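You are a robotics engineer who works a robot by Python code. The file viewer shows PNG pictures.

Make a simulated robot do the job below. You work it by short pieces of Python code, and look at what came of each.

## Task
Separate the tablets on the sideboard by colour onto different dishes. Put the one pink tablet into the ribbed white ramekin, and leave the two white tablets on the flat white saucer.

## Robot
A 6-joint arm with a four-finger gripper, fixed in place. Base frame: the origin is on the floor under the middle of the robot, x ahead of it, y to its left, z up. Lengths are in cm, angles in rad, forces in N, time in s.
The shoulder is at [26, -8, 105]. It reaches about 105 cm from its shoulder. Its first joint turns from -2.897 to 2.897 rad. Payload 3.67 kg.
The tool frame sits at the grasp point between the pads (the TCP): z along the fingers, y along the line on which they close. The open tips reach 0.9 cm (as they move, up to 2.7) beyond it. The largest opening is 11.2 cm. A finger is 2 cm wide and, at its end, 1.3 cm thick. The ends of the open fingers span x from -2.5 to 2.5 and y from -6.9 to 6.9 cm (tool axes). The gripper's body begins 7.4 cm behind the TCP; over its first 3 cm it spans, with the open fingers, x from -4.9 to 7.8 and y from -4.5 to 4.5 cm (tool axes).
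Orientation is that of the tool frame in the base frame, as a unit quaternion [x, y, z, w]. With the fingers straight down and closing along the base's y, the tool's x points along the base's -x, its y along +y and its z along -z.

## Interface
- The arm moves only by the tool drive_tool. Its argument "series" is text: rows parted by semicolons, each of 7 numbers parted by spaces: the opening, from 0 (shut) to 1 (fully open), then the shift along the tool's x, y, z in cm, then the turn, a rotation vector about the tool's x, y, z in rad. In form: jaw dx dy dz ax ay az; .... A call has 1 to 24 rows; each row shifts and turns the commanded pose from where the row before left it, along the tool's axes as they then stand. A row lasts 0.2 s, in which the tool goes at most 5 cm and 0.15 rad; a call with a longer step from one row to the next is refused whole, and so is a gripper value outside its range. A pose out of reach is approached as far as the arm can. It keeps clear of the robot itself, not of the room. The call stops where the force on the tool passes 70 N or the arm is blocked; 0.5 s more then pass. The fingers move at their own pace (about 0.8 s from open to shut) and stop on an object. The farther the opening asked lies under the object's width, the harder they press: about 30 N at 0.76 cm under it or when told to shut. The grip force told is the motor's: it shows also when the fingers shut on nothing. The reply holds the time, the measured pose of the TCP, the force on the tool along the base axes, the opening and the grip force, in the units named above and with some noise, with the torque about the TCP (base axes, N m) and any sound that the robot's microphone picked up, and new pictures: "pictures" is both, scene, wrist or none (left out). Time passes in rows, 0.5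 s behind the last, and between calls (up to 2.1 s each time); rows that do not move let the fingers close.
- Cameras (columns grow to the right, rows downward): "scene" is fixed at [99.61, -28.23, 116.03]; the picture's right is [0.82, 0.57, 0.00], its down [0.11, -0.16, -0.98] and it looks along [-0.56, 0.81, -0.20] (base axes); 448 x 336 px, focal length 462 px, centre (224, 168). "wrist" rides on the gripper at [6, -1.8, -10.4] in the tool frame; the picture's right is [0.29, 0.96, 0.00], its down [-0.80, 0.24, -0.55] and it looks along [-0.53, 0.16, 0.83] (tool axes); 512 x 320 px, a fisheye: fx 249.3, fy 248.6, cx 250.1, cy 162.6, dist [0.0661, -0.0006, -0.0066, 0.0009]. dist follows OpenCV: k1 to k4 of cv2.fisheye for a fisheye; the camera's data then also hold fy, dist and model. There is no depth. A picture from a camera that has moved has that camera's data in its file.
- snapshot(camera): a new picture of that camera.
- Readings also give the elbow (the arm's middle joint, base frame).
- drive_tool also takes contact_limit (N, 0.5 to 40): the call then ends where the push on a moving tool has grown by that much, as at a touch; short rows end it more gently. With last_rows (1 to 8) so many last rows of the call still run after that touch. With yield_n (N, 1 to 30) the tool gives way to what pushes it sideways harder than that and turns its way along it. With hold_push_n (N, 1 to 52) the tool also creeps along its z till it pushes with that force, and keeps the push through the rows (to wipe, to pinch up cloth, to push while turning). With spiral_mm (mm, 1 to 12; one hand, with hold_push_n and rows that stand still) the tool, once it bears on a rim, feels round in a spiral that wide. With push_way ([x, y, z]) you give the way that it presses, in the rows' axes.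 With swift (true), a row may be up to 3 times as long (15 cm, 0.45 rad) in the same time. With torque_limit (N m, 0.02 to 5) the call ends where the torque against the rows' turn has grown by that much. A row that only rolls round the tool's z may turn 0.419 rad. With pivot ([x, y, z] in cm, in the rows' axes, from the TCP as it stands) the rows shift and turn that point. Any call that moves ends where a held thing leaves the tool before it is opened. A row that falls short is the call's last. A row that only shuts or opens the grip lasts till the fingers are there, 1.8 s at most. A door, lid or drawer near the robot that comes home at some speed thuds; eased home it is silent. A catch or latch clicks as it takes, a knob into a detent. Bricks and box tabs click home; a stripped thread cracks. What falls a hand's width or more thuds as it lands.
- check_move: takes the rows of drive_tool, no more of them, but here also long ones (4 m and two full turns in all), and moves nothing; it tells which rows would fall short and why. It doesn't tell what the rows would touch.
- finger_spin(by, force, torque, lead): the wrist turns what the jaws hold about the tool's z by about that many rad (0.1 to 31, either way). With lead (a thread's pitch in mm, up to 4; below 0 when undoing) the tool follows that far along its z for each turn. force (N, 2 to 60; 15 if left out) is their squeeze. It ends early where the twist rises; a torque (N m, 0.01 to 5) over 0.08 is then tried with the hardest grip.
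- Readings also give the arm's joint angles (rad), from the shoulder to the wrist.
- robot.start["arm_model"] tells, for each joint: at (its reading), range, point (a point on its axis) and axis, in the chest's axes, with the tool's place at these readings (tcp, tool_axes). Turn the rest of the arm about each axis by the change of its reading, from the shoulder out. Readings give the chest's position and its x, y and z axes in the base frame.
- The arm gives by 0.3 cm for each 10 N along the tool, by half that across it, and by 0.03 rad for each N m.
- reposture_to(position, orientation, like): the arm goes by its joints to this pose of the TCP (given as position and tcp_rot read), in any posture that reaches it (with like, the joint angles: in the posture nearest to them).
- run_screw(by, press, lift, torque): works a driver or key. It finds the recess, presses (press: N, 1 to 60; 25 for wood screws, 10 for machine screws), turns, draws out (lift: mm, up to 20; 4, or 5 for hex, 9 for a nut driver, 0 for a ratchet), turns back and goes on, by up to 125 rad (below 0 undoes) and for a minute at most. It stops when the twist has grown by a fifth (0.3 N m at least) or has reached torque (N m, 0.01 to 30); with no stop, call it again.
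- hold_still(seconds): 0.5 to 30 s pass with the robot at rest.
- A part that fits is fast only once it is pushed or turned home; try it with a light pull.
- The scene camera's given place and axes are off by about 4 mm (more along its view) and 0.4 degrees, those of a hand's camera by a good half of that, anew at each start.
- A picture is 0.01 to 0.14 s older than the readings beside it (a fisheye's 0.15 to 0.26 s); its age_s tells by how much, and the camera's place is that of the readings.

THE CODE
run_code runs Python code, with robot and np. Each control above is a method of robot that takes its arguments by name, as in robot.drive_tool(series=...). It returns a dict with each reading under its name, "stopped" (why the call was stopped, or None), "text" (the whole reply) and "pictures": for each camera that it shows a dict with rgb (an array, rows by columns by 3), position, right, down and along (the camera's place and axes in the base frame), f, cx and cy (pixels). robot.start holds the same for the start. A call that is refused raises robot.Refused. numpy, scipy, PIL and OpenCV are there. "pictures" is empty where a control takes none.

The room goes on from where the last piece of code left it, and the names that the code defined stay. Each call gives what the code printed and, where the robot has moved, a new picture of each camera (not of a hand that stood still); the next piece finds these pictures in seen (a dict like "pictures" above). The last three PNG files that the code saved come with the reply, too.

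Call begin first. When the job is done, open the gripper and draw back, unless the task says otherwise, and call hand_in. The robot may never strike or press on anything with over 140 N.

Request:
begin()

```text
The code runs in /workdir/runs/start0.
t: 0.0
position: [56.97, 7.0, 115.46]
tcp_rot: [-0.001, 1.0, 0.001, 0.0]
contact_force: [0.2, -0.3, -1.2]
ft_torque: [0.02, -0.04, 0.02]
gripper_width: 11.21
gripper_force: 0.0
joint angles: [-0.656, -0.173, 0.0, 2.068, 0.0, 1.244, 0.653]
elbow: [23.29, -10.0, 147.69]
chest position: [26.22, -0.02, 104.9]
chest axes: [[1.0, 0.0004, -0.0012], [-0.0004, 1.0, 0.0001], [0.0012, -0.0001, 1.0]]
at 0 s; pictures: scene, wrist
```

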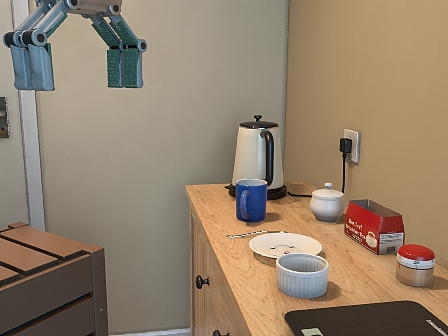

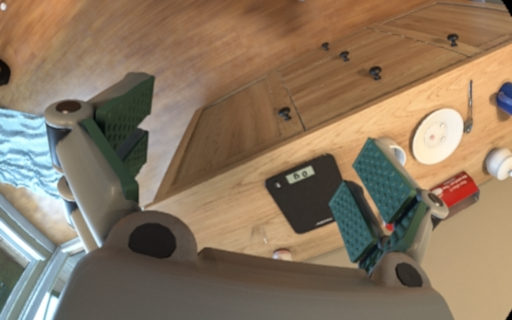

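```python
from PIL import Image
import cv2
print(robot.start.keys())
for k,v in robot.start.items():
    if k not in('pictures','text'): print(k,v)
for c,p in robot.start['pictures'].items():
    print(c,{k:v for k,v in p.items() if k!='rgb'})
def save(p,name,s=3,box=None):
    im=Image.fromarray(np.asarray(p['rgb']).astype(np.uint8))
    if box: im=im.crop(box)
    im=im.resize((im.width*s,im.height*s),Image.BICUBIC); im.save(name)
save(robot.start['pictures']['scene'],'s.png',5,(200,170,448,336))
save(robot.start['pictures']['wrist'],'w.png',3)
```

```text
dict_keys(['stopped', 'text', 't', 'position', 'tcp_rot', 'contact_force', 'ft_torque', 'gripper_width', 'gripper_force', 'joint angles', 'elbow', 'chest position', 'chest axes', 'pictures', 'arm_model'])
stopped None
t 0.0
position [56.97, 7.0, 115.46]
tcp_rot [-0.001, 1.0, 0.001, 0.0]
contact_force [0.2, -0.3, -1.2]
ft_torque [0.02, -0.04, 0.02]
gripper_width 11.21
gripper_force 0.0
joint angles [-0.656, -0.173, 0.0, 2.068, 0.0, 1.244, 0.653]
elbow [23.29, -10.0, 147.69]
chest position [26.22, -0.02, 104.9]
chest axes [[1.0, 0.0004, -0.0012], [-0.0004, 1.0, 0.0001], [0.0012, -0.0001, 1.0]]
arm_model {'at': [-0.65624, -0.17296, 0.0, 2.06874, 0.00035, 1.24425, 0.65345], 'range': [[-2.86234, 2.86234], [-1.46608, 2.05949], [0.0, 0.0], [0.03491, 2.56563], [-2.86234, 2.86234], [-2.00713, 2.00713], [-3.00197, 3.00197]], 'point': [[-0.11, -7.99, -14.89], [-0.13, -7.99, 0.11], [-1.88, -9.32, 12.64], [-2.84, -10.03, 42.56], [7.21, -2.29, 42.53], [30.63, 7.03, 34.39], [30.64, 7.03, 27.39]], 'axis': [[0.0012, -0.0001, -1.0], [-0.6101, 0.7923, -0.0008], [0.0, 0.0, 0.0], [-0.6101, 0.7923, -0.0008], [0.7512, 0.5782, -0.3184], [-0.61, 0.7924, -0.0006], [0.0023, 0.001, -1.0]], 'slides': [False, False, False, False, False, False, False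], 'tcp': [30.68, 7.05, 10.74], 'tool_axes': [[-1.0, -0.0027, -0.0023], [-0.0027, 1.0, 0.001], [0.0023, 0.001, -1.0]]}
scene {'position': array([ 99.61, -28.23, 116.03]), 'right': array([0.8224, 0.5689, 0.    ]), 'down': array([ 0.1132, -0.1637, -0.98  ]), 'along': array([-0.5575,  0.806 , -0.199 ]), 'f': 461.6, 'cx': 224.0, 'cy': 168.0, 'age_s': 0.078}
wrist {'position': array([ 50.88,   5.43, 125.73]), 'right': array([-2.914e-01,  9.566e-01,  3.000e-04]), 'down': array([0.7961, 0.2424, 0.5545]), 'along': array([ 0.5304,  0.1618, -0.8322]), 'f': 249.3, 'cx': 250.1, 'cy': 162.6, 'fy': 248.6, 'dist': array([ 0.0661, -0.0006, -0.0066,  0.0009]), 'model': 'fisheye', 'age_s': 0.163}
at 0 s; pictures: s.png, w.png
```

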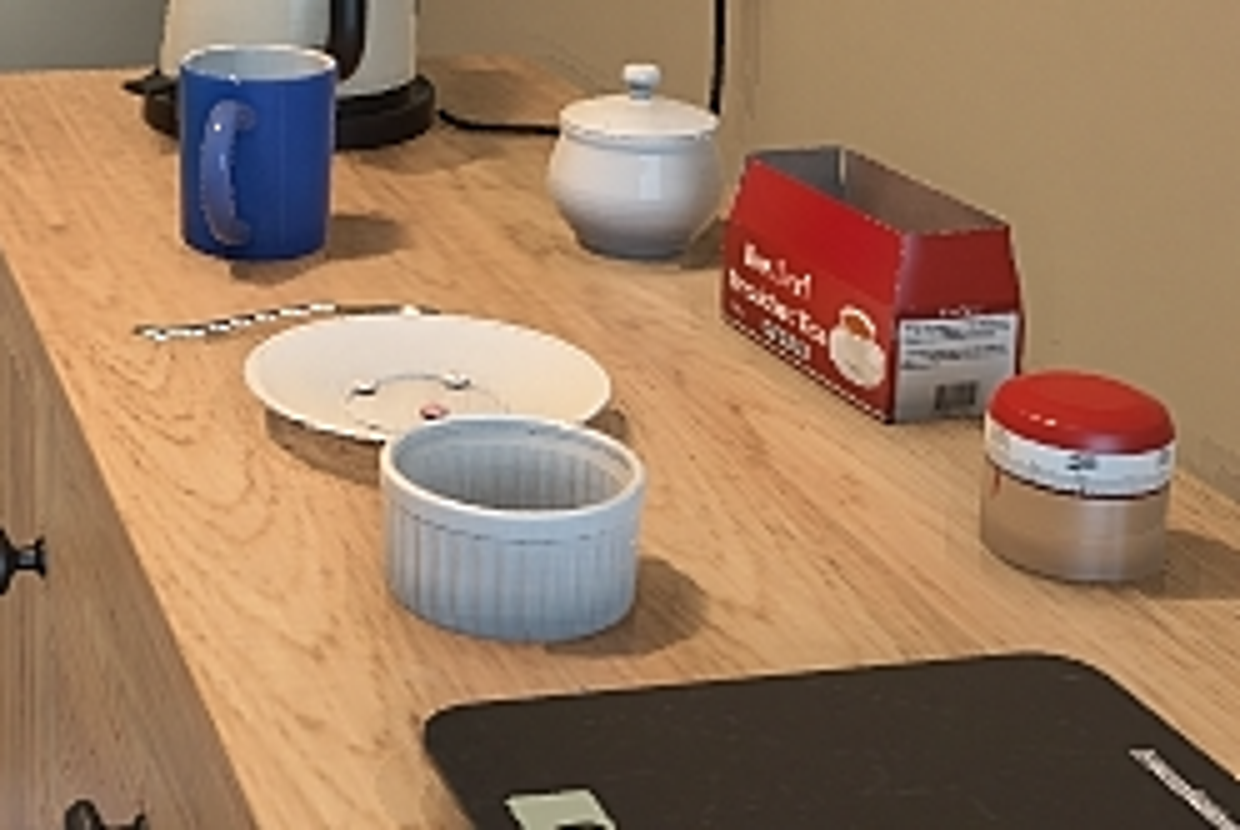

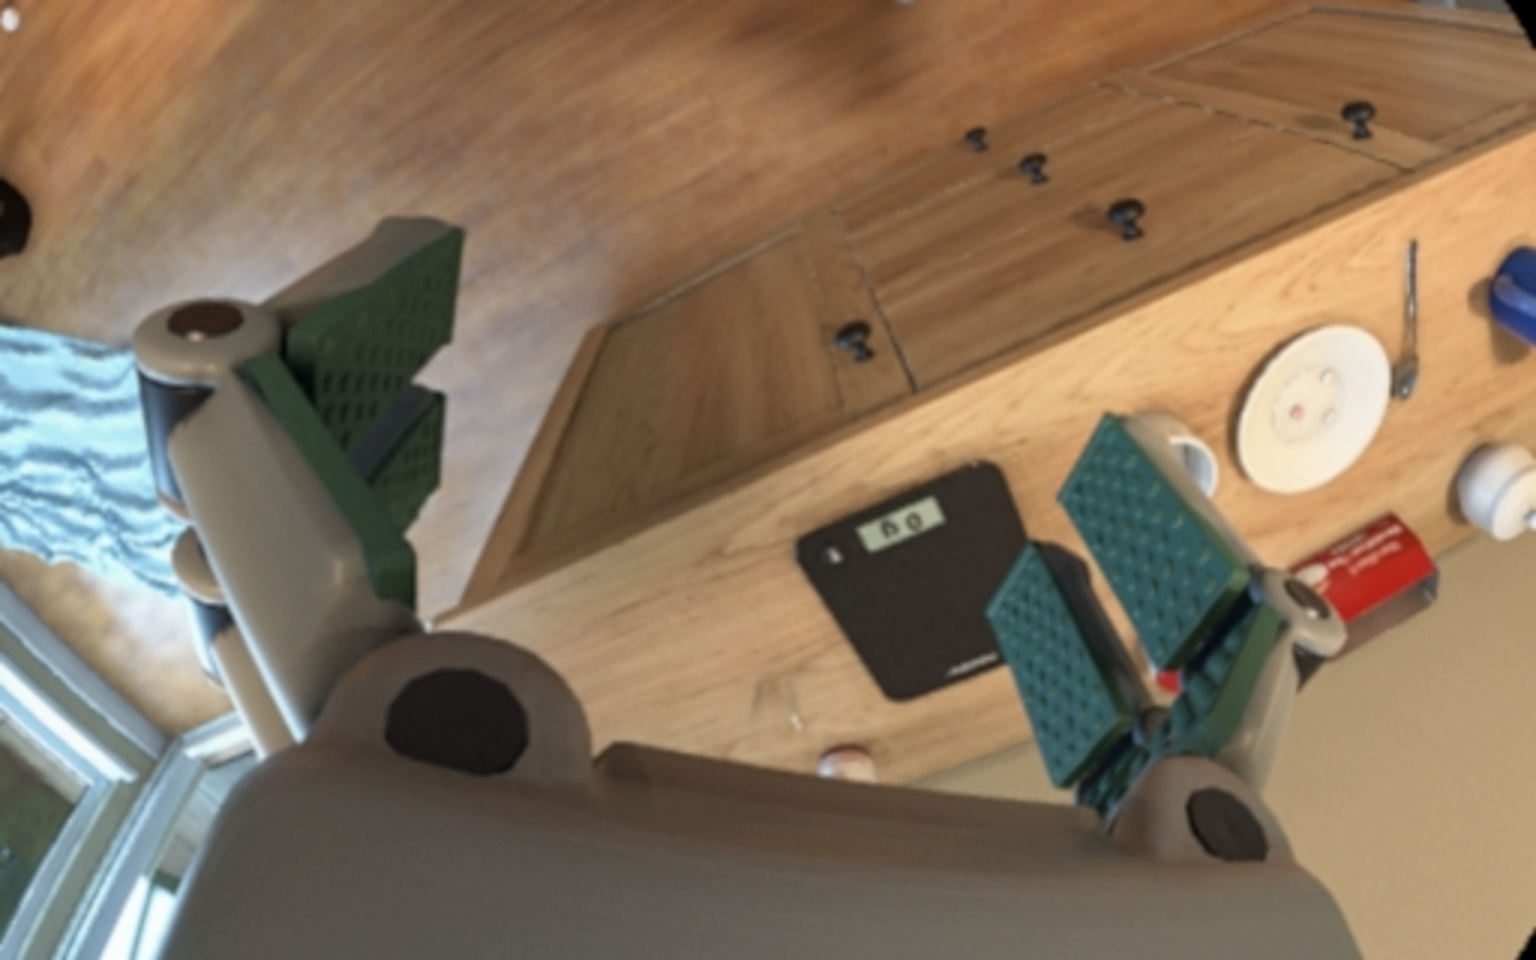

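```python
from scipy.spatial.transform import Rotation as Rot
np.set_printoptions(precision=3,suppress=True)
def ray(p,u,v):
    if p.get('model')=='fisheye':
        K=np.array([[p['f'],0,p['cx']],[0,p['fy'],p['cy']],[0,0,1.]])
        xd=(u-p['cx'])/p['f']; yd=(v-p['cy'])/p['fy']; td=np.hypot(xd,yd)
        k=p['dist']; t=td
        for i in range(30):
            t=td/(1+k[0]*t**2+k[1]*t**4+k[2]*t**6+k[3]*t**8)
        d=np.array([xd/td*np.sin(t),yd/td*np.sin(t),np.cos(t)])
    else:
        d=np.array([(u-p['cx'])/p['f'],(v-p['cy'])/p['f'],1])
    d=d[0]*np.array(p['right'])+d[1]*np.array(p['down'])+d[2]*np.array(p['along'])
    return np.array(p['position'],float),d/np.linalg.norm(d)
def proj(p,X):
    d=np.array(X,float)-p['position']
    x,y,z=d@p['right'],d@p['down'],d@p['along']
    if p.get('model')=='fisheye':
        r=np.hypot(x,y); t=np.arctan2(r,z);k=p['dist']
        td=t*(1+k[0]*t**2+k[1]*t**4+k[2]*t**6+k[3]*t**8)
        return np.array([p['cx']+p['f']*td*x/r,p['cy']+p['fy']*td*y/r])
    return np.array([p['cx']+p['f']*x/z,p['cy']+p['f']*y/z])
def tri(rs):
    A=np.zeros((3,3));b=np.zeros(3)
    for o,d in rs:
        M=np.eye(3)-np.outer(d,d);A+=M;b+=M@o
    X=np.linalg.solve(A,b)
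    return X,[np.linalg.norm(np.cross(X-o,d)) for o,d in rs]
def onz(p,u,v,z):
    o,d=ray(p,u,v);return o+d*(z-o[2])/d[2]
S0=robot.start['pictures']['scene'];W0=robot.start['pictures']['wrist']
for n,a,b in [('pink',(432,411),(1297,411)),('w1',(364,386),(1328,376)),('w2',(457,380),(1329,416))]:
    print(n,tri([ray(S0,200+a[0]/5-.5,170+a[1]/5-.5),ray(W0,b[0]/3-.5,b[1]/3-.5)]))
```

```text
pink (array([59.694, 52.218, 80.899]), [np.float64(0.4496078816499984), np.float64(0.44960788164998033)])
w1 (array([56.096, 53.082, 80.921]), [np.float64(0.4720346174165496), np.float64(0.4720346174165298)])
w2 (array([58.968, 55.823, 80.899]), [np.float64(0.3918490738844547), np.float64(0.39184907388447865)])
at 0 s; pictures: none, as the robot has not moved
```

```python
print('ramekin front bottom',onz(S0,200+512/5,170+638/5,80), 'rim', [onz(S0,200+u/5,170+v/5,85) for u,v in[(380,462),(645,470),(512,415),(512,515)]])
print('mug',onz(S0,200+255/5,170+258/5,80),'box',onz(S0,200+893/5,170+421/5,80),onz(S0,200+722/5,170+318/5,80),'sugar',onz(S0,200+635/5,170+255/5,80),'jar',onz(S0,200+1075/5,170+582/5,80))
last=robot.start
cmdP=np.array(last['position'],float); cmdR=Rot.from_quat(last['tcp_rot']); jaw=1.0
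def mkrows(P0,R0,P,R,j,step=4.0,astep=0.12,nmin=1):
    rv=(R0.inv()*R).as_rotvec()
    n=int(max(nmin,np.ceil(np.linalg.norm(P-P0)/step),np.ceil(np.linalg.norm(rv)/astep)))
    rows=[];Rc=R0
    for i in range(n):
        d=Rc.inv().apply((P-P0)/n)
        rows.append([j,*d,*(rv/n)])
        Rc=Rc*Rot.from_rotvec(rv/n)
    return rows
def ser(rows): return '; '.join(' '.join('%.5f'%x for x in r) for r in rows)
def show(r):
    print({k:r.get(k) for k in ['t','position','tcp_rot','contact_force','ft_torque','gripper_width','gripper_force','stopped']})
def go(P=None,R=None,j=None,step=4.0,astep=0.12,still=0,nmin=1,frm='meas',**kw):
    global last,jaw,cmdP,cmdR
    if frm=='meas':
        P0=np.array(last['position'],float);R0=Rot.from_quat(last['tcp_rot'])
    else: P0,R0=cmdP,cmdR
    P=P0 if P is None else np.array(P,float); R=R0 if R is None else R
    if j is not None: jaw=j
    rows=mkrows(P0,R0,P,R,jaw,step,astep,nmin)+[[jaw,0,0,0,0,0,0]]*still
    for i in range(0,len(rows),24):
        last=robot.drive_tool(series=ser(rows[i:i+24]),**kw)
        if last['stopped']: break
    cmdP,cmdR=P,R
    show(last); return last
Rdown=Rot.from_quat([0,1,0,0])
def Ryaw(a): return Rot.from_euler('z',a,degrees=True)*Rdown
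print(robot.check_move(series=ser(mkrows(cmdP,cmdR,np.array([57,50,103.]),Rdown,1)))['text'])
```

```text
ramekin front bottom [70.275 36.867 80.   ] rim [array([65.295, 36.765, 85.   ]), array([72.888, 41.205, 85.   ]), array([67.148, 43.116, 85.   ]), array([70.775, 35.415, 85.   ])]
mug [42.448 66.254 80.   ] box [75.001 62.878 80.   ] [64.791 70.946 80.   ] sugar [57.858 77.498 80.   ] jar [84.556 51.724 80.   ]
every row is in reach
at 0 s; pictures: scene, wrist
```

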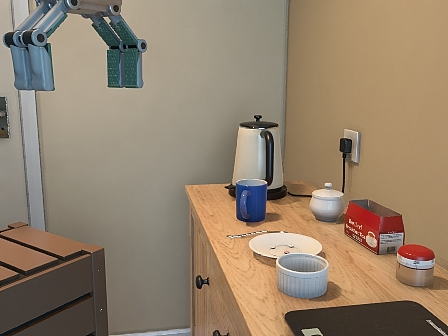

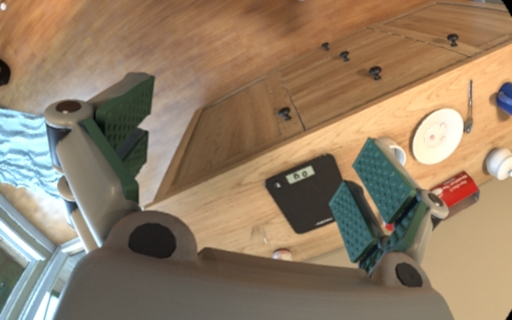

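```python
go([55,48,112],Rdown)
go([55,48,100],Rdown,still=2,pictures='both')
W1=last['pictures']['wrist'];S1=last['pictures']['scene']
save(W1,'w.png',3)
```

```text
{'t': 3.5, 'position': [55.09, 47.73, 112.29], 'tcp_rot': [-0.001, 1.0, 0.001, 0.0], 'contact_force': [0.5, -0.2, 0.3], 'ft_torque': [0.01, 0.01, -0.02], 'gripper_width': 11.21, 'gripper_force': 0.0, 'stopped': None}
{'t': 4.7, 'position': [54.74, 48.2, 99.96], 'tcp_rot': [-0.001, 1.0, 0.0, -0.001], 'contact_force': [0.5, 0.8, -0.8], 'ft_torque': [0.03, 0.0, -0.02], 'gripper_width': 11.21, 'gripper_force': 0.1, 'stopped': None}
at 5 s; pictures: scene, wrist, w.png
```

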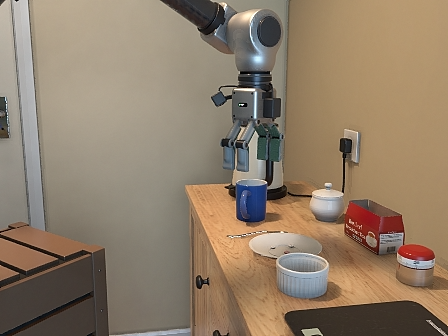

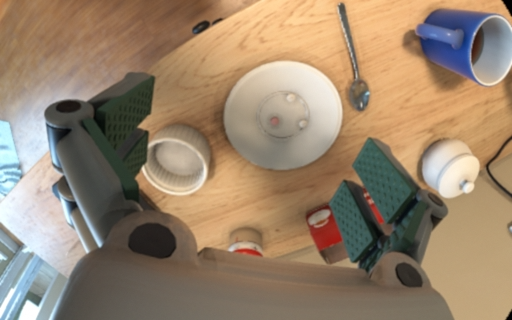

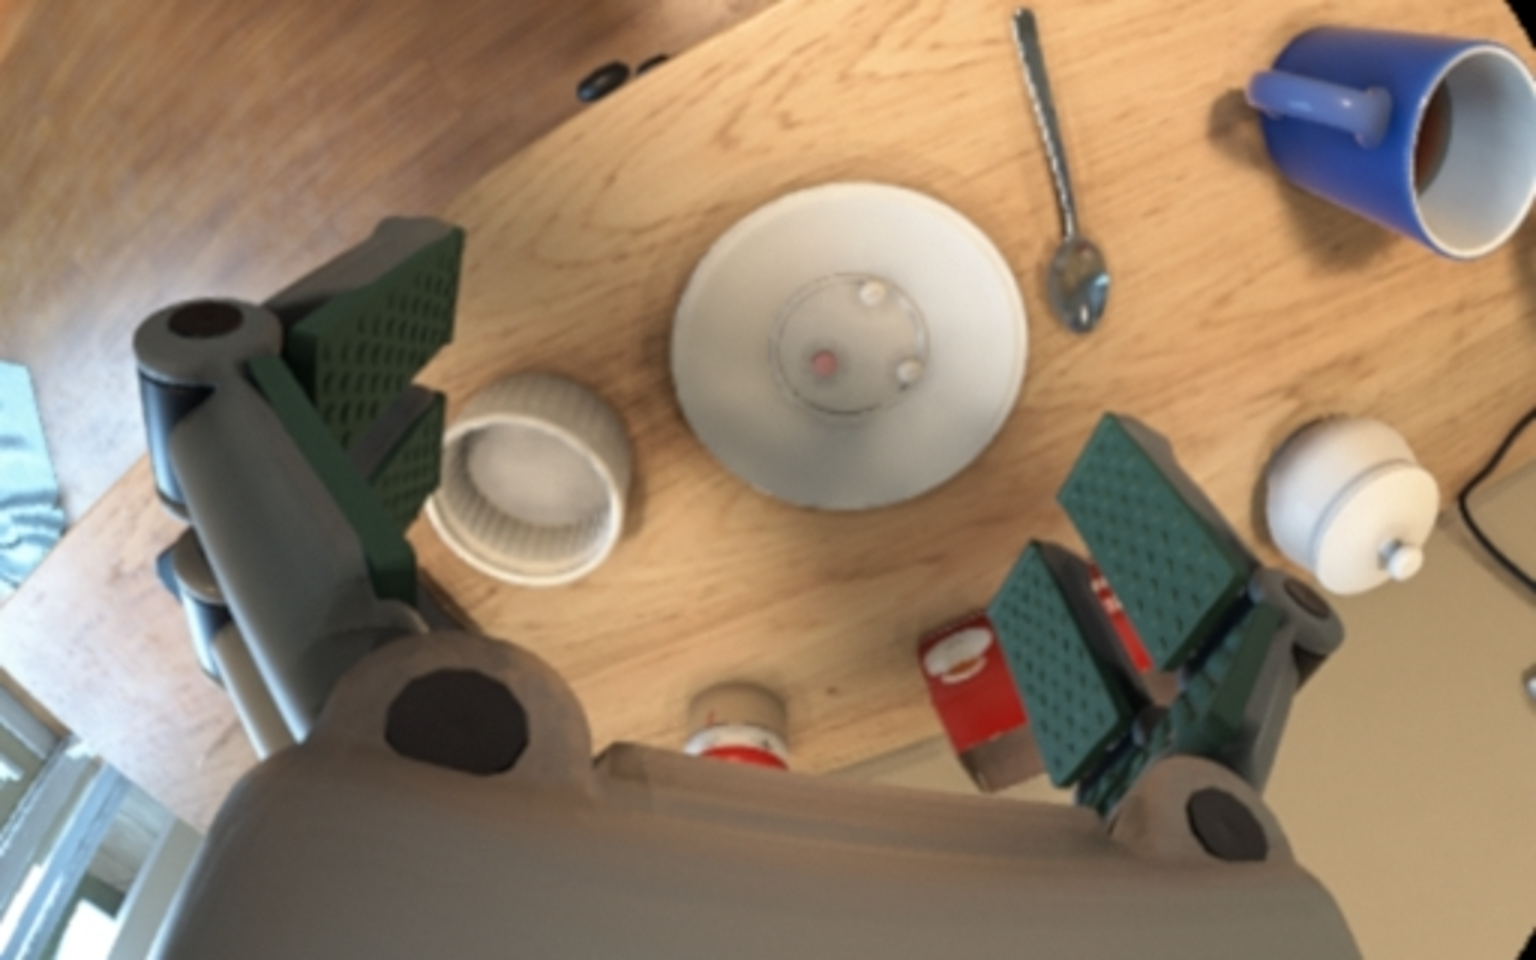

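```python
views=[W1]
def look(P,R=None,j=None):
    go(P,R,j,still=2)
    r=robot.snapshot(camera='wrist'); p=r['pictures']['wrist']; views.append(p); return p
ims=[]
for P in ([58,52,91],[53,52,91],[58,56,91],[62,51,92]):
    p=look(P,Rdown)
    c=proj(p,[58.3,53.4,81]).astype(int)
    box=(c[0]-60,c[1]-50,c[0]+60,c[1]+50);print(box)
    ims.append(np.array(Image.fromarray(p['rgb']).crop(box).resize((720,600),Image.BICUBIC)))
Image.fromarray(np.vstack([np.hstack(ims[:2]),np.hstack(ims[2:])])).save('m.png')
```

```text
{'t': 5.8, 'position': [58.1, 52.12, 91.09], 'tcp_rot': [0.002, 1.0, -0.004, 0.001], 'contact_force': [-0.2, 0.2, -0.8], 'ft_torque': [-0.03, 0.01, 0.0], 'gripper_width': 11.21, 'gripper_force': 0.1, 'stopped': None}
(np.int64(204), np.int64(48), np.int64(324), np.int64(148))
{'t': 6.8, 'position': [52.98, 52.0, 90.84], 'tcp_rot': [-0.002, 1.0, 0.0, 0.001], 'contact_force': [-0.1, 0.3, -0.5], 'ft_torque': [-0.06, -0.01, -0.01], 'gripper_width': 11.21, 'gripper_force': 0.1, 'stopped': None}
(np.int64(188), np.int64(99), np.int64(308), np.int64(199))
{'t': 7.8, 'position': [58.13, 55.8, 90.89], 'tcp_rot': [0.002, 1.0, 0.002, -0.003], 'contact_force': [0.1, -0.1, -0.3], 'ft_torque': [0.0, 0.0, 0.02], 'gripper_width': 11.21, 'gripper_force': 0.1, 'stopped': None}
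(np.int64(159), np.int64(37), np.int64(279), np.int64(137))
{'t': 8.7, 'position': [62.19, 51.26, 92.0], 'tcp_rot': [0.003, 1.0, 0.0, -0.001], 'contact_force': [0.1, 0.0, -0.1], 'ft_torque': [-0.03, 0.03, 0.02], 'gripper_width': 11.21, 'gripper_force': 0.0, 'stopped': None}
(np.int64(227), np.int64(5), np.int64(347), np.int64(105))
at 9 s; pictures: scene, wrist, m.png
```

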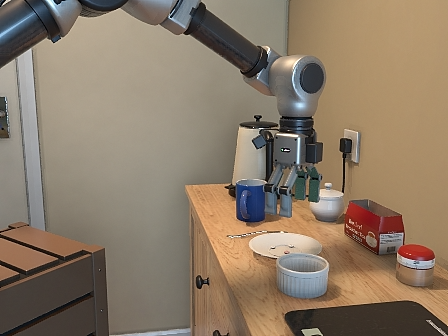

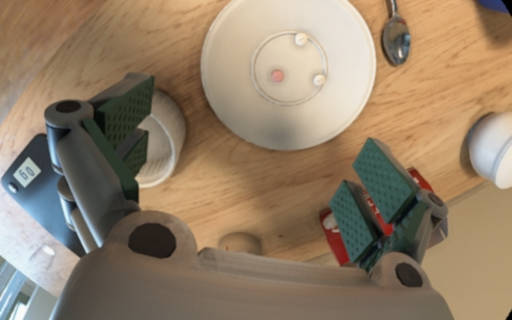

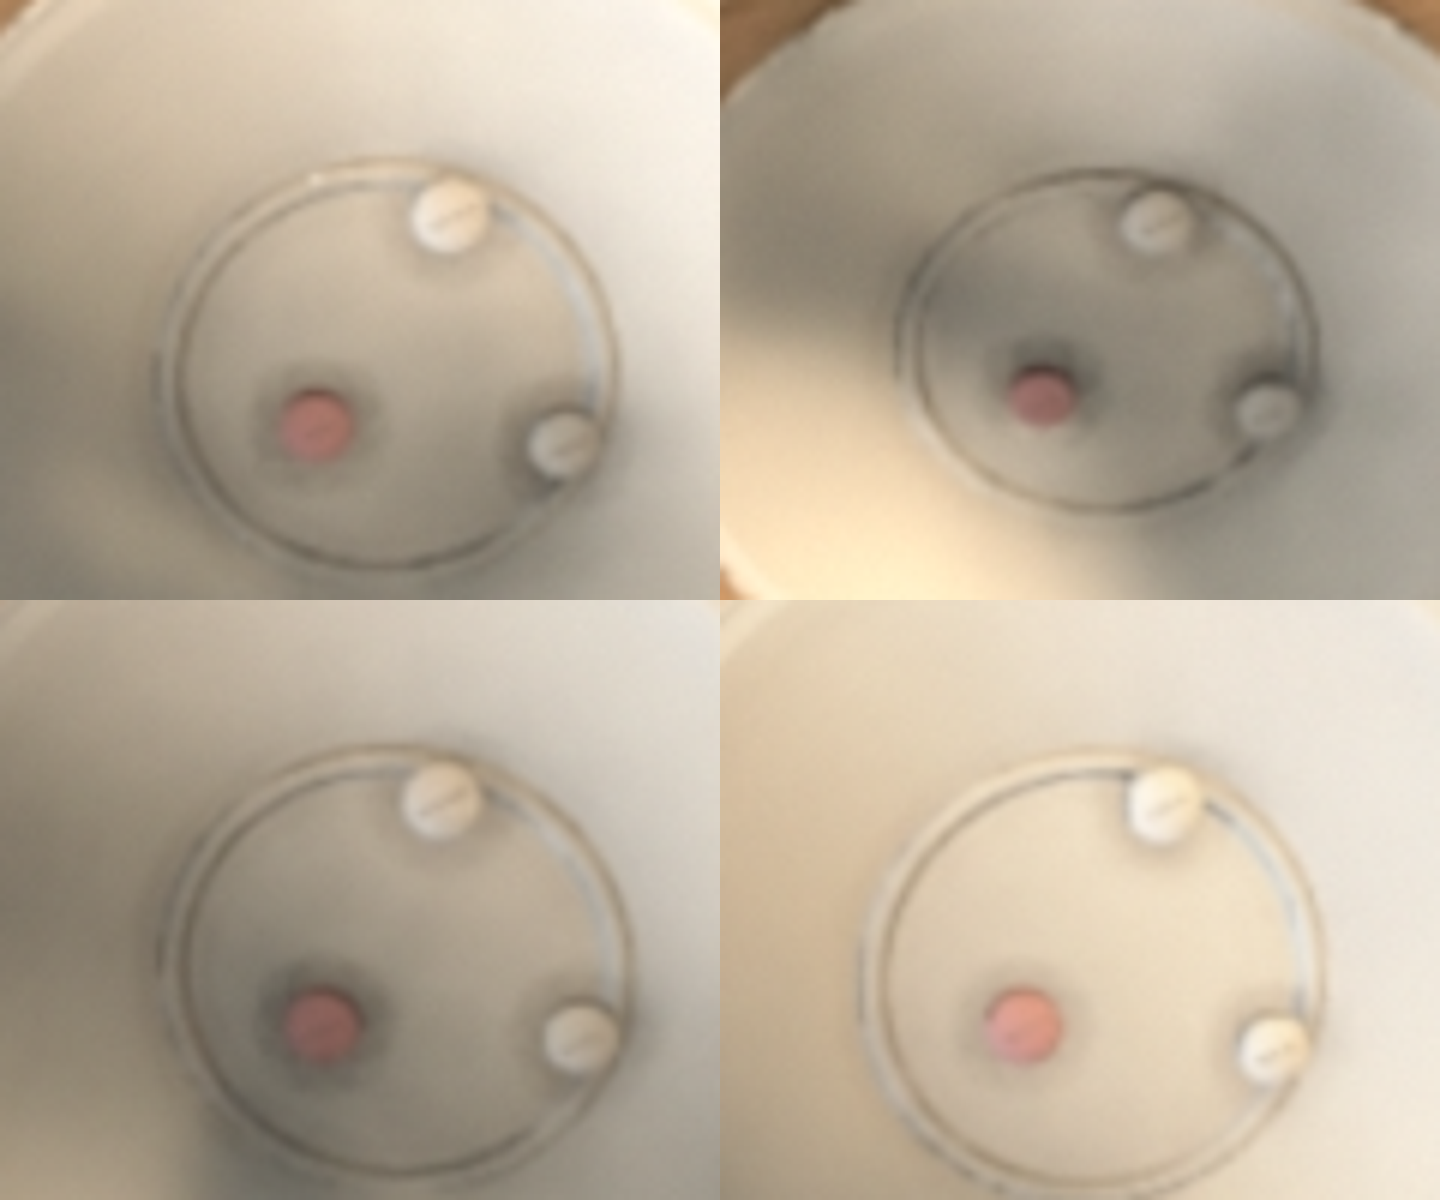

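```python
boxes=[(204,48),(188,99),(159,37),(227,5)]
obs={'pink':[(317,426),(1043-720,397),(323,1027-600),(1024-720,1026-600)],
'w1':[(451,215),(1157-720,223),(441,801-600),(1164-720,805-600)],
'w2':[(564,444),(1267-720,411),(581,1039-600),(1273-720,1048-600)],
'well':[(388,375),(1108-720,345),(398,972-600),(1095-720,975-600)]}
T={}
for n,o in obs.items():
    rs=[ray(views[i+1],boxes[i][0]+o[i][0]/6-.5,boxes[i][1]+o[i][1]/6-.5) for i in range(4)]
    T[n],e=tri(rs);print(n,T[n],np.array(e))
p=views[4]
print(np.linalg.norm(onz(p,227+(986-720)/6,5+426/6,T['pink'][2])-onz(p,227+(1062-720)/6,5+426/6,T['pink'][2])))
print(np.linalg.norm(onz(p,227+(885-720)/6,5+375/6,T['pink'][2]-.3)-onz(p,227+(1300-720)/6,5+375/6,T['pink'][2]-.3)))
go([58,52,92],Rdown,j=0.2,still=6,pictures='both')
save(last['pictures']['wrist'],'w.png',3);save(last['pictures']['scene'],'s.png',7,(220,130,360,290))
Wa=last['pictures']['wrist'];La=last
```

```text
pink [60.241 53.212 80.896] [0.063 0.043 0.028 0.042]
w1 [56.617 54.006 80.978] [0.076 0.027 0.021 0.033]
w2 [59.387 56.79  80.968] [0.081 0.034 0.011 0.061]
well [59.328 54.047 80.348] [0.096 0.057 0.029 0.061]
1.0939460868110313
6.054238802896721
{'t': 10.3, 'position': [57.98, 51.64, 91.94], 'tcp_rot': [-0.004, 1.0, -0.001, 0.003], 'contact_force': [0.4, 1.0, 0.3], 'ft_torque': [0.0, 0.03, 0.0], 'gripper_width': 2.25, 'gripper_force': 0.0, 'stopped': None}
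at 10 s; pictures: scene, wrist, w.png, s.png
```

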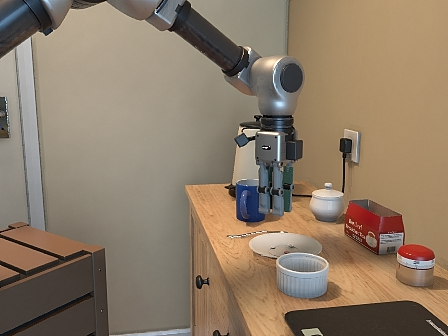

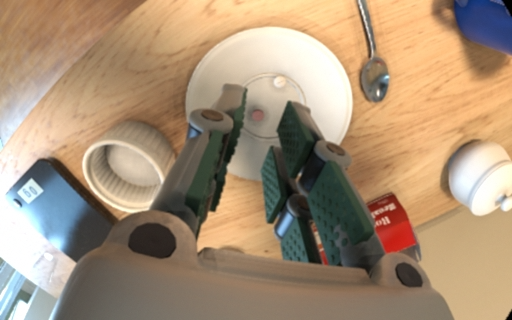

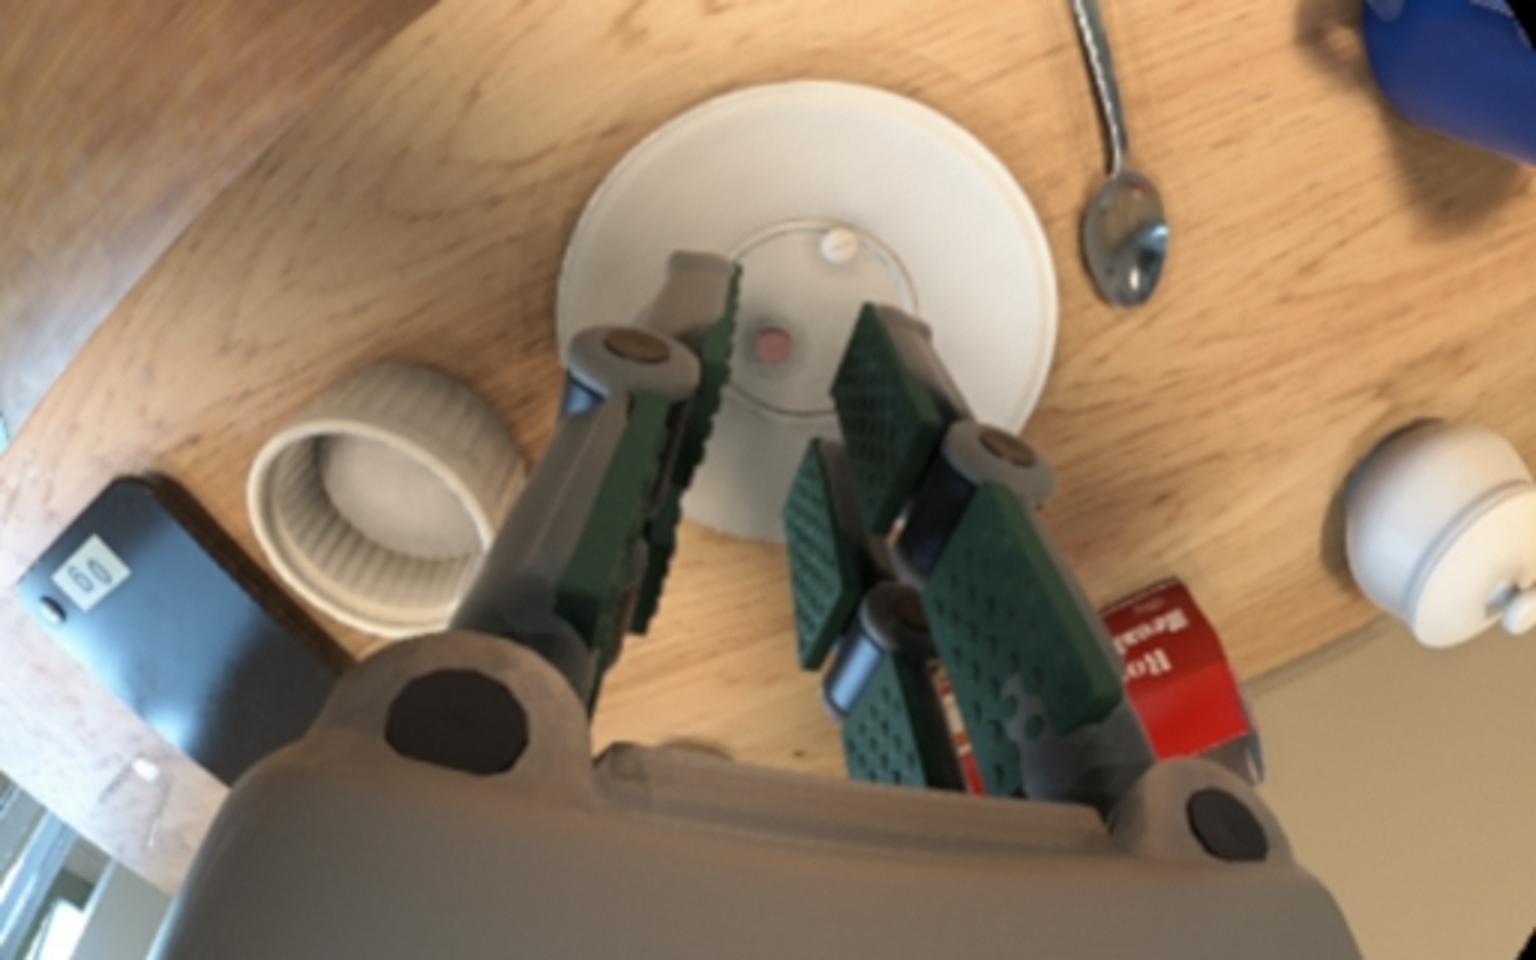

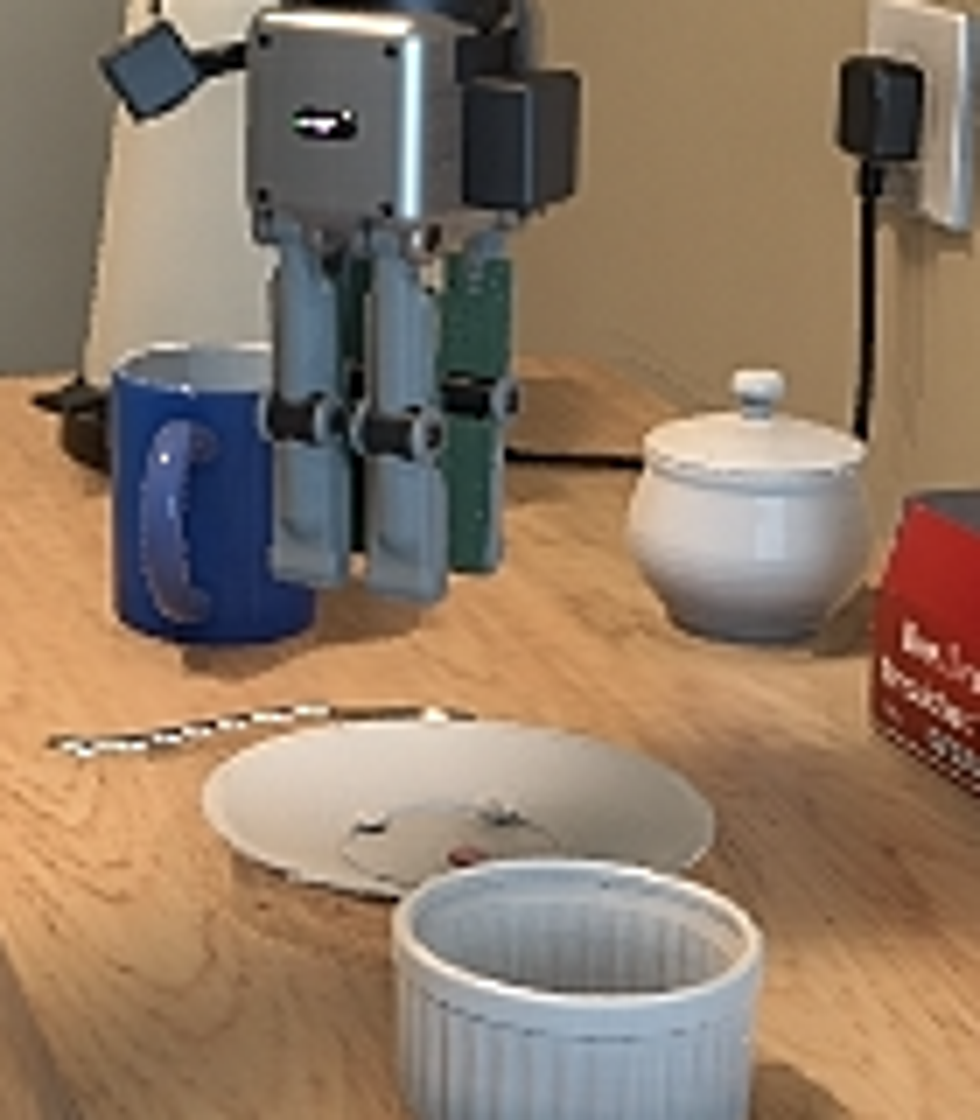

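```python
def totool(L,X): return Rot.from_quat(L['tcp_rot']).inv().apply(np.array(X)-np.array(L['position']))
def toolray(p,L,u,v):
    o,d=ray(p,u,v);R=Rot.from_quat(L['tcp_rot']).inv();return totool(L,o),R.apply(d)
for u,v in [(866,305),(831,388),(815,438),(783,513)]:
    o,d=toolray(Wa,La,u/3-.5,v/3-.5);print(o+d*(1.125-o[1])/d[1])
o,d=toolray(Wa,La,742/3-.5,266/3-.5);print('left',o+d*(2.5-o[0])/d[0])
o,d=toolray(Wa,La,866/3-.5,305/3-.5);print('right',o+d*(2.5-o[0])/d[0])
print(La['joint angles'])
from scipy.optimize import least_squares
def fitcirc(obs,x0):
    def f(x):
        out=[]
        for p,pts in obs:
            for u,v in pts:
                X=onz(p,u,v,x[2]);out.append(np.hypot(X[0]-x[0],X[1]-x[1])-x[3])
        return out
    s=least_squares(f,x0);return s.x,np.abs(s.fun).max()
s3=lambda L:[(u/3-.5,v/3-.5) for u,v in L]
print('saucer rim',fitcirc([(W1,s3([(672,350),(855,182),(1027,340),(850,509),(740,222),(985,230),(735,472),(975,458)])),(Wa,s3([(557,305),(810,81),(1057,300),(640,140),(985,145),(740,536)])),(S1,[(248.8,244.5),(322,247),(285,232.5)])],[59,54,82,7]))
print('ramekin rim',fitcirc([(W1,s3([(500,409),(626,510),(550,584),(430,512),(590,445)])),(Wa,s3([(248,495),(335,419),(400,638),(290,590),(450,470)])),(S0,[(200+380/5-.5,170+462/5-.5),(200+646/5-.5,170+470/5-.5),(200+512/5-.5,170+414/5-.5),(200+512/5-.5,170+517/5-.5)])],[69,39,85,4.5]))
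def cb(i,L): return [(boxes[i][0]+u/6-.5,boxes[i][1]+v/6-.5) for u,v in L]
print('well inner',fitcirc([(views[1],cb(0,[(180,380),(380,186),(390,567),(600,375),(240,510)])),(views[2],cb(1,[(917-720,340),(1100-720,510),(1295-720,340),(1100-720,188)])),(views[3],cb(2,[(188,370),(390,170),(615,370),(400,572)])),(views[4],cb(3,[(886-720,385),(1095-720,172),(1307-720,380),(1100-720,583)]))],[59,54,80.6,3]))
```

```text
[3.017 1.125 0.336]
[1.489 1.125 0.48 ]
[0.658 1.125 0.256]
[-1.006  1.125  0.388]
left [ 2.5   -0.669  2.22 ]
right [2.5   1.578 2.088]
[-1.185, 0.789, 0.0, 1.333, -0.01, 1.014, 1.185]
saucer rim (array([59.289, 53.956, 81.547,  7.466]), np.float64(1.0014889536149694))
ramekin rim (array([68.717, 41.74 , 84.16 ,  4.574]), np.float64(0.9209404638040031))
well inner (array([59.396, 54.086, 80.649,  3.072]), np.float64(0.12077983740823672))
at 10 s; pictures: none, as the robot has not moved
```

```python
L0=robot.start
for u,v,xx in [(463,232,2.5),(1110,414,2.5),(451,343,.5),(1059,497,.5),(444,393,-.5),(1031,543,-.5),(440,487,-2.5),(988,612,-2.5)]:
    o,d=toolray(W0,L0,u/3-.5,v/3-.5);print(o+d*(xx-o[0])/d[0], o+d*(np.sign(u-700)*5.6-o[1])/d[1])
print(totool(La,Wa['position']))
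cal=[]
def look(P,R=None,j=None,**kw):
    go(P,R,j,still=3,**kw)
    r=robot.snapshot(camera='wrist'); p=r['pictures']['wrist']; cal.append((p,r if 'position' in r else last)); return p
ims=[];cbx=[]
for yaw,P in ((45,[59,53,91]),(90,[59,53,91]),(135,[59,54,91]),(135,[57.5,55.5,87.5])):
    p=look(P,Ryaw(yaw),j=0.55)
    print(last['joint angles'])
    c=proj(p,[59,54,81]).astype(int)
    box=(c[0]-60,c[1]-50,c[0]+60,c[1]+50);cbx.append(box[:2])
    ims.append(np.array(Image.fromarray(p['rgb']).crop(box).resize((720,600),Image.BICUBIC)))
Image.fromarray(np.vstack([np.hstack(ims[:2]),np.hstack(ims[2:])])).save('m.png')
```

```text
[ 2.5   -4.872  0.234] [ 1.715 -5.6    2.529]
[2.5   6.013 0.55 ] [ 2.697  5.6   -0.042]
[ 0.5   -4.949  0.564] [-0.568 -5.6    2.633]
[0.5   6.197 0.882] [0.932 5.6   0.021]
[-0.5   -5.009  0.644] [-1.622 -5.6    2.501]
[-0.5    6.035  0.647] [-0.121  5.6    0.019]
[-2.5   -4.954  0.667] [-4.125 -5.6    2.736]
[-2.5    6.176  0.829] [-1.858  5.6   -0.   ]
[  6.142  -1.611 -10.254]
{'t': 12.4, 'position': [58.75, 53.09, 91.14], 'tcp_rot': [-0.382, 0.924, -0.001, -0.001], 'contact_force': [-0.6, 0.0, 0.0], 'ft_torque': [-0.01, 0.02, -0.04], 'gripper_width': 6.17, 'gripper_force': 0.0, 'stopped': None}
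[-1.18, 0.84, 0.0, 1.257, -0.003, 1.047, 0.398]
{'t': 14.5, 'position': [59.0, 52.96, 90.95], 'tcp_rot': [0.707, -0.707, 0.0, -0.003], 'contact_force': [-0.7, -1.1, -0.1], 'ft_torque': [-0.02, 0.0, -0.01], 'gripper_width': 6.17, 'gripper_force': 0.2, 'stopped': None}
[-1.176, 0.84, 0.0, 1.26, -0.002, 1.035, -0.393]
{'t': 16.6, 'position': [58.99, 54.07, 90.98], 'tcp_rot': [0.924, -0.382, -0.001, 0.002], 'contact_force': [-0.4, -0.4, 0.1], 'ft_torque': [0.0, 0.03, 0.03], 'gripper_width': 6.17, 'gripper_force': 0.0, 'stopped': None}
[-1.182, 0.867, 0.0, 1.201, 0.002, 1.077, -1.178]
{'t': 17.7, 'position': [57.47, 55.55, 87.5], 'tcp_rot': [0.924, -0.382, 0.001, -0.002], 'contact_force': [-0.2, 0.5, -0.2], 'ft_torque': [0.0, -0.01, 0.01], 'gripper_width': 6.17, 'gripper_force': 0.2, 'stopped': None}
[-1.208, 0.92, 0.0, 1.201, -0.003, 1.018, -1.147]
at 18 s; pictures: scene, wrist, m.png
```

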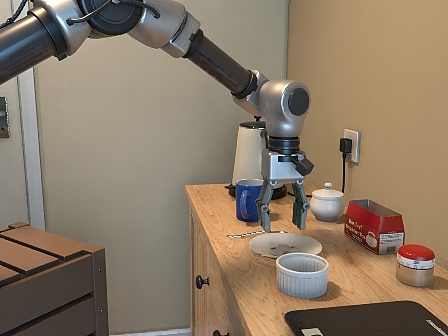

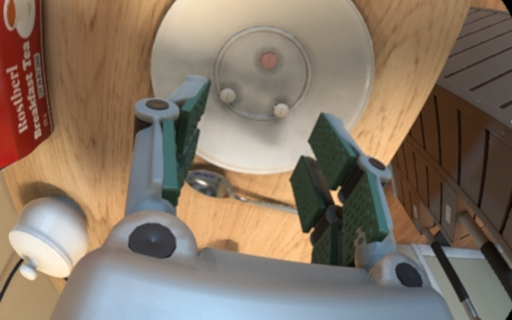

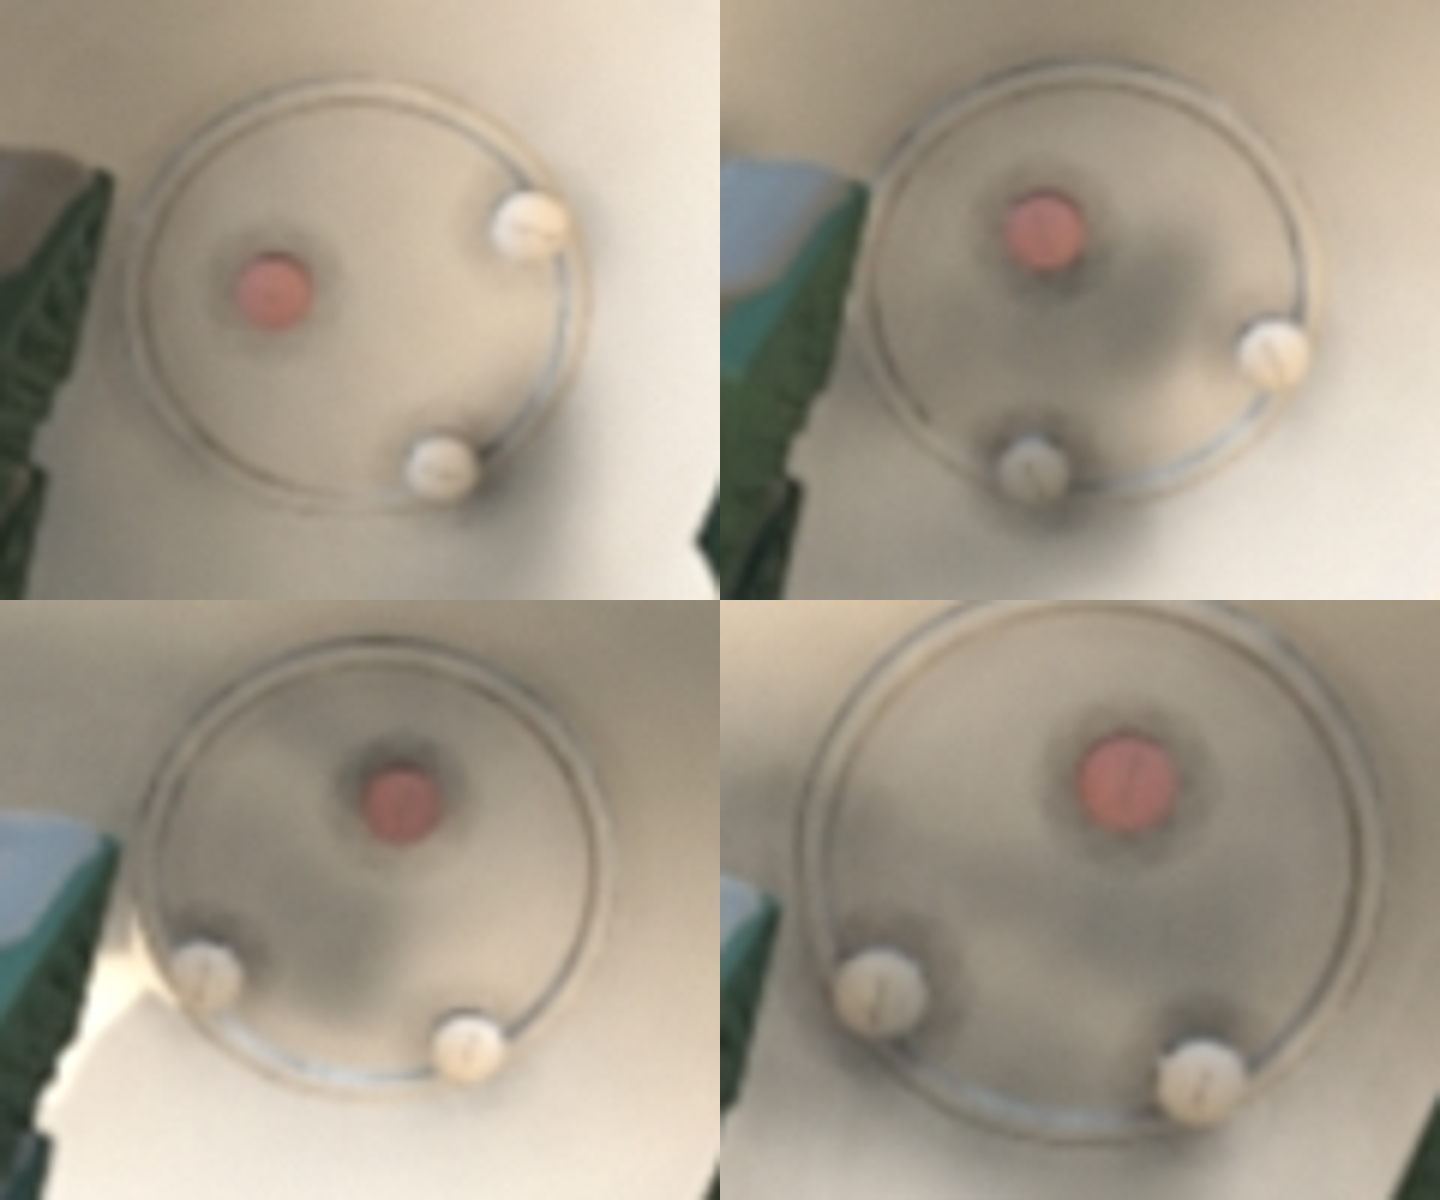

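```python
obs2={'pink':[(275,292),(1045-720,231),(402,806-600),(1128-720,782-600)],
'w1':[(530,226),(1274-720,354),(468,1047-600),(1201-720,1081-600)],
'w2':[(441,467),(1033-720,468),(207,975-600),(881-720,992-600)]}
data=[]
for k,n in enumerate(['pink','w1','w2']):
    for i in range(4):
        data.append((views[i+1],k,np.array(boxes[i])+np.array(obs[n][i])/6-.5))
        data.append((cal[i][0],k,np.array(cbx[i])+np.array(obs2[n][i])/6-.5))
data+= [(W1,0,np.array([824,363])/3-.5),(W1,1,np.array([872,293])/3-.5),(W1,2,np.array([909,370])/3-.5)]
def corr(p,c):
    M=np.array([p['right'],p['down'],p['along']]).T
    q=dict(p);q['position']=np.array(p['position'])+M@c[:3]
    M2=M@Rot.from_rotvec(c[3:6]).as_matrix()
    q['right'],q['down'],q['along']=M2.T
    return q
def f(x):
    out=[]
    for p,k,uv in data: out+=list((proj(corr(p,x[9:]),x[3*k:3*k+3])-uv)/0.7)
    return np.r_[out,x[9:12]/0.25,x[12:]/0.005]
s=least_squares(f,np.r_[T['pink'],T['w1'],T['w2'],np.zeros(6)])
print(s.x[:9].reshape(3,3),s.x[9:],np.std(s.fun[:-6])*.7)
print(np.sqrt(np.diag(np.linalg.inv(s.jac.T@s.jac))))
C=s.x[9:];PK=s.x[:3];WH=s.x[3:9].reshape(2,3)
print(totool(La,corr(Wa,C)['position']))
for u,v,xx in [(463,232,2.5),(1110,414,2.5),(451,343,.5),(1059,497,.5),(444,393,-.5),(1031,543,-.5),(440,487,-2.5),(988,612,-2.5)]:
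    o,d=toolray(corr(W0,C),L0,u/3-.5,v/3-.5);print(o+d*(xx-o[0])/d[0])
for u,v,xx in [(742,266,2.5),(866,305,2.5),(831,388,.5),(815,438,-.5),(783,513,-2.5)]:
    o,d=toolray(corr(Wa,C),La,u/3-.5,v/3-.5);print(o+d*(xx-o[0])/d[0])
```

```text
[[60.154 53.01  80.855]
 [56.53  53.822 80.917]
 [59.326 56.613 80.898]] [-0.191 -0.132 -0.06  -0.     0.     0.003] 0.4773038739218864
[0.026 0.025 0.281 0.025 0.024 0.278 0.027 0.033 0.282 0.071 0.149 0.211
 0.003 0.003 0.004]
[  6.224  -1.835 -10.23 ]
[ 2.5   -5.169  0.537]
[2.5   5.937 0.748]
[ 0.5   -5.221  0.776]
[0.5   6.07  1.015]
[-0.5   -5.276  0.831]
[-0.5   5.89  0.76]
[-2.5   -5.214  0.819]
[-2.5    6.01   0.919]
[ 2.5   -0.854  2.525]
[2.5   1.438 2.364]
[0.5   1.541 2.955]
[-0.5    1.527  2.639]
[-2.5    1.507  2.745]
at 18 s; pictures: none, as the robot has not moved
```

```python
Rg=Ryaw(135)*Rot.from_rotvec([0,-np.radians(12),0])
print(Rg.as_matrix())
G=np.array([1.8,0.3,2.65])
def tcp_for(X,R=None,g=None): 
    return np.array(X)-(Rg if R is None else R).apply(G if g is None else g)
go(tcp_for([PK[0],PK[1],84.5]),Rg,j=0.18,step=1.5,astep=0.06,still=5)
go(tcp_for([PK[0],PK[1],82.2]),Rg,step=0.6,still=3,contact_limit=4)
def pics(wbox=(200,50,330,170),sbox=(245,205,325,275)):
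    global Wc,Sc
    Wc=robot.snapshot(camera='wrist')['pictures']['wrist'];Sc=robot.snapshot(camera='scene')['pictures']['scene']
    save(Wc,'w.png',8,wbox);save(Sc,'s.png',12,sbox)
pics()
print(totool(last,PK),proj(corr(Wc,C),PK))
```

```text
[[ 0.692 -0.707 -0.147]
 [-0.692 -0.707  0.147]
 [-0.208  0.    -0.978]]
{'t': 19.6, 'position': [59.68, 53.98, 87.49], 'tcp_rot': [0.917, -0.384, -0.098, -0.04], 'contact_force': [0.5, -0.1, 0.2], 'ft_torque': [-0.02, 0.0, 0.0], 'gripper_width': 2.01, 'gripper_force': 0.1, 'stopped': None}
{'t': 21.3, 'position': [59.55, 54.09, 85.26], 'tcp_rot': [0.919, -0.38, -0.1, -0.039], 'contact_force': [0.7, 0.2, -0.1], 'ft_torque': [0.02, 0.02, -0.05], 'gripper_width': 2.01, 'gripper_force': 0.1, 'stopped': None}
[2.102 0.32  4.051] [272.93   92.933]
at 21 s; pictures: scene, wrist, w.png, s.png
```

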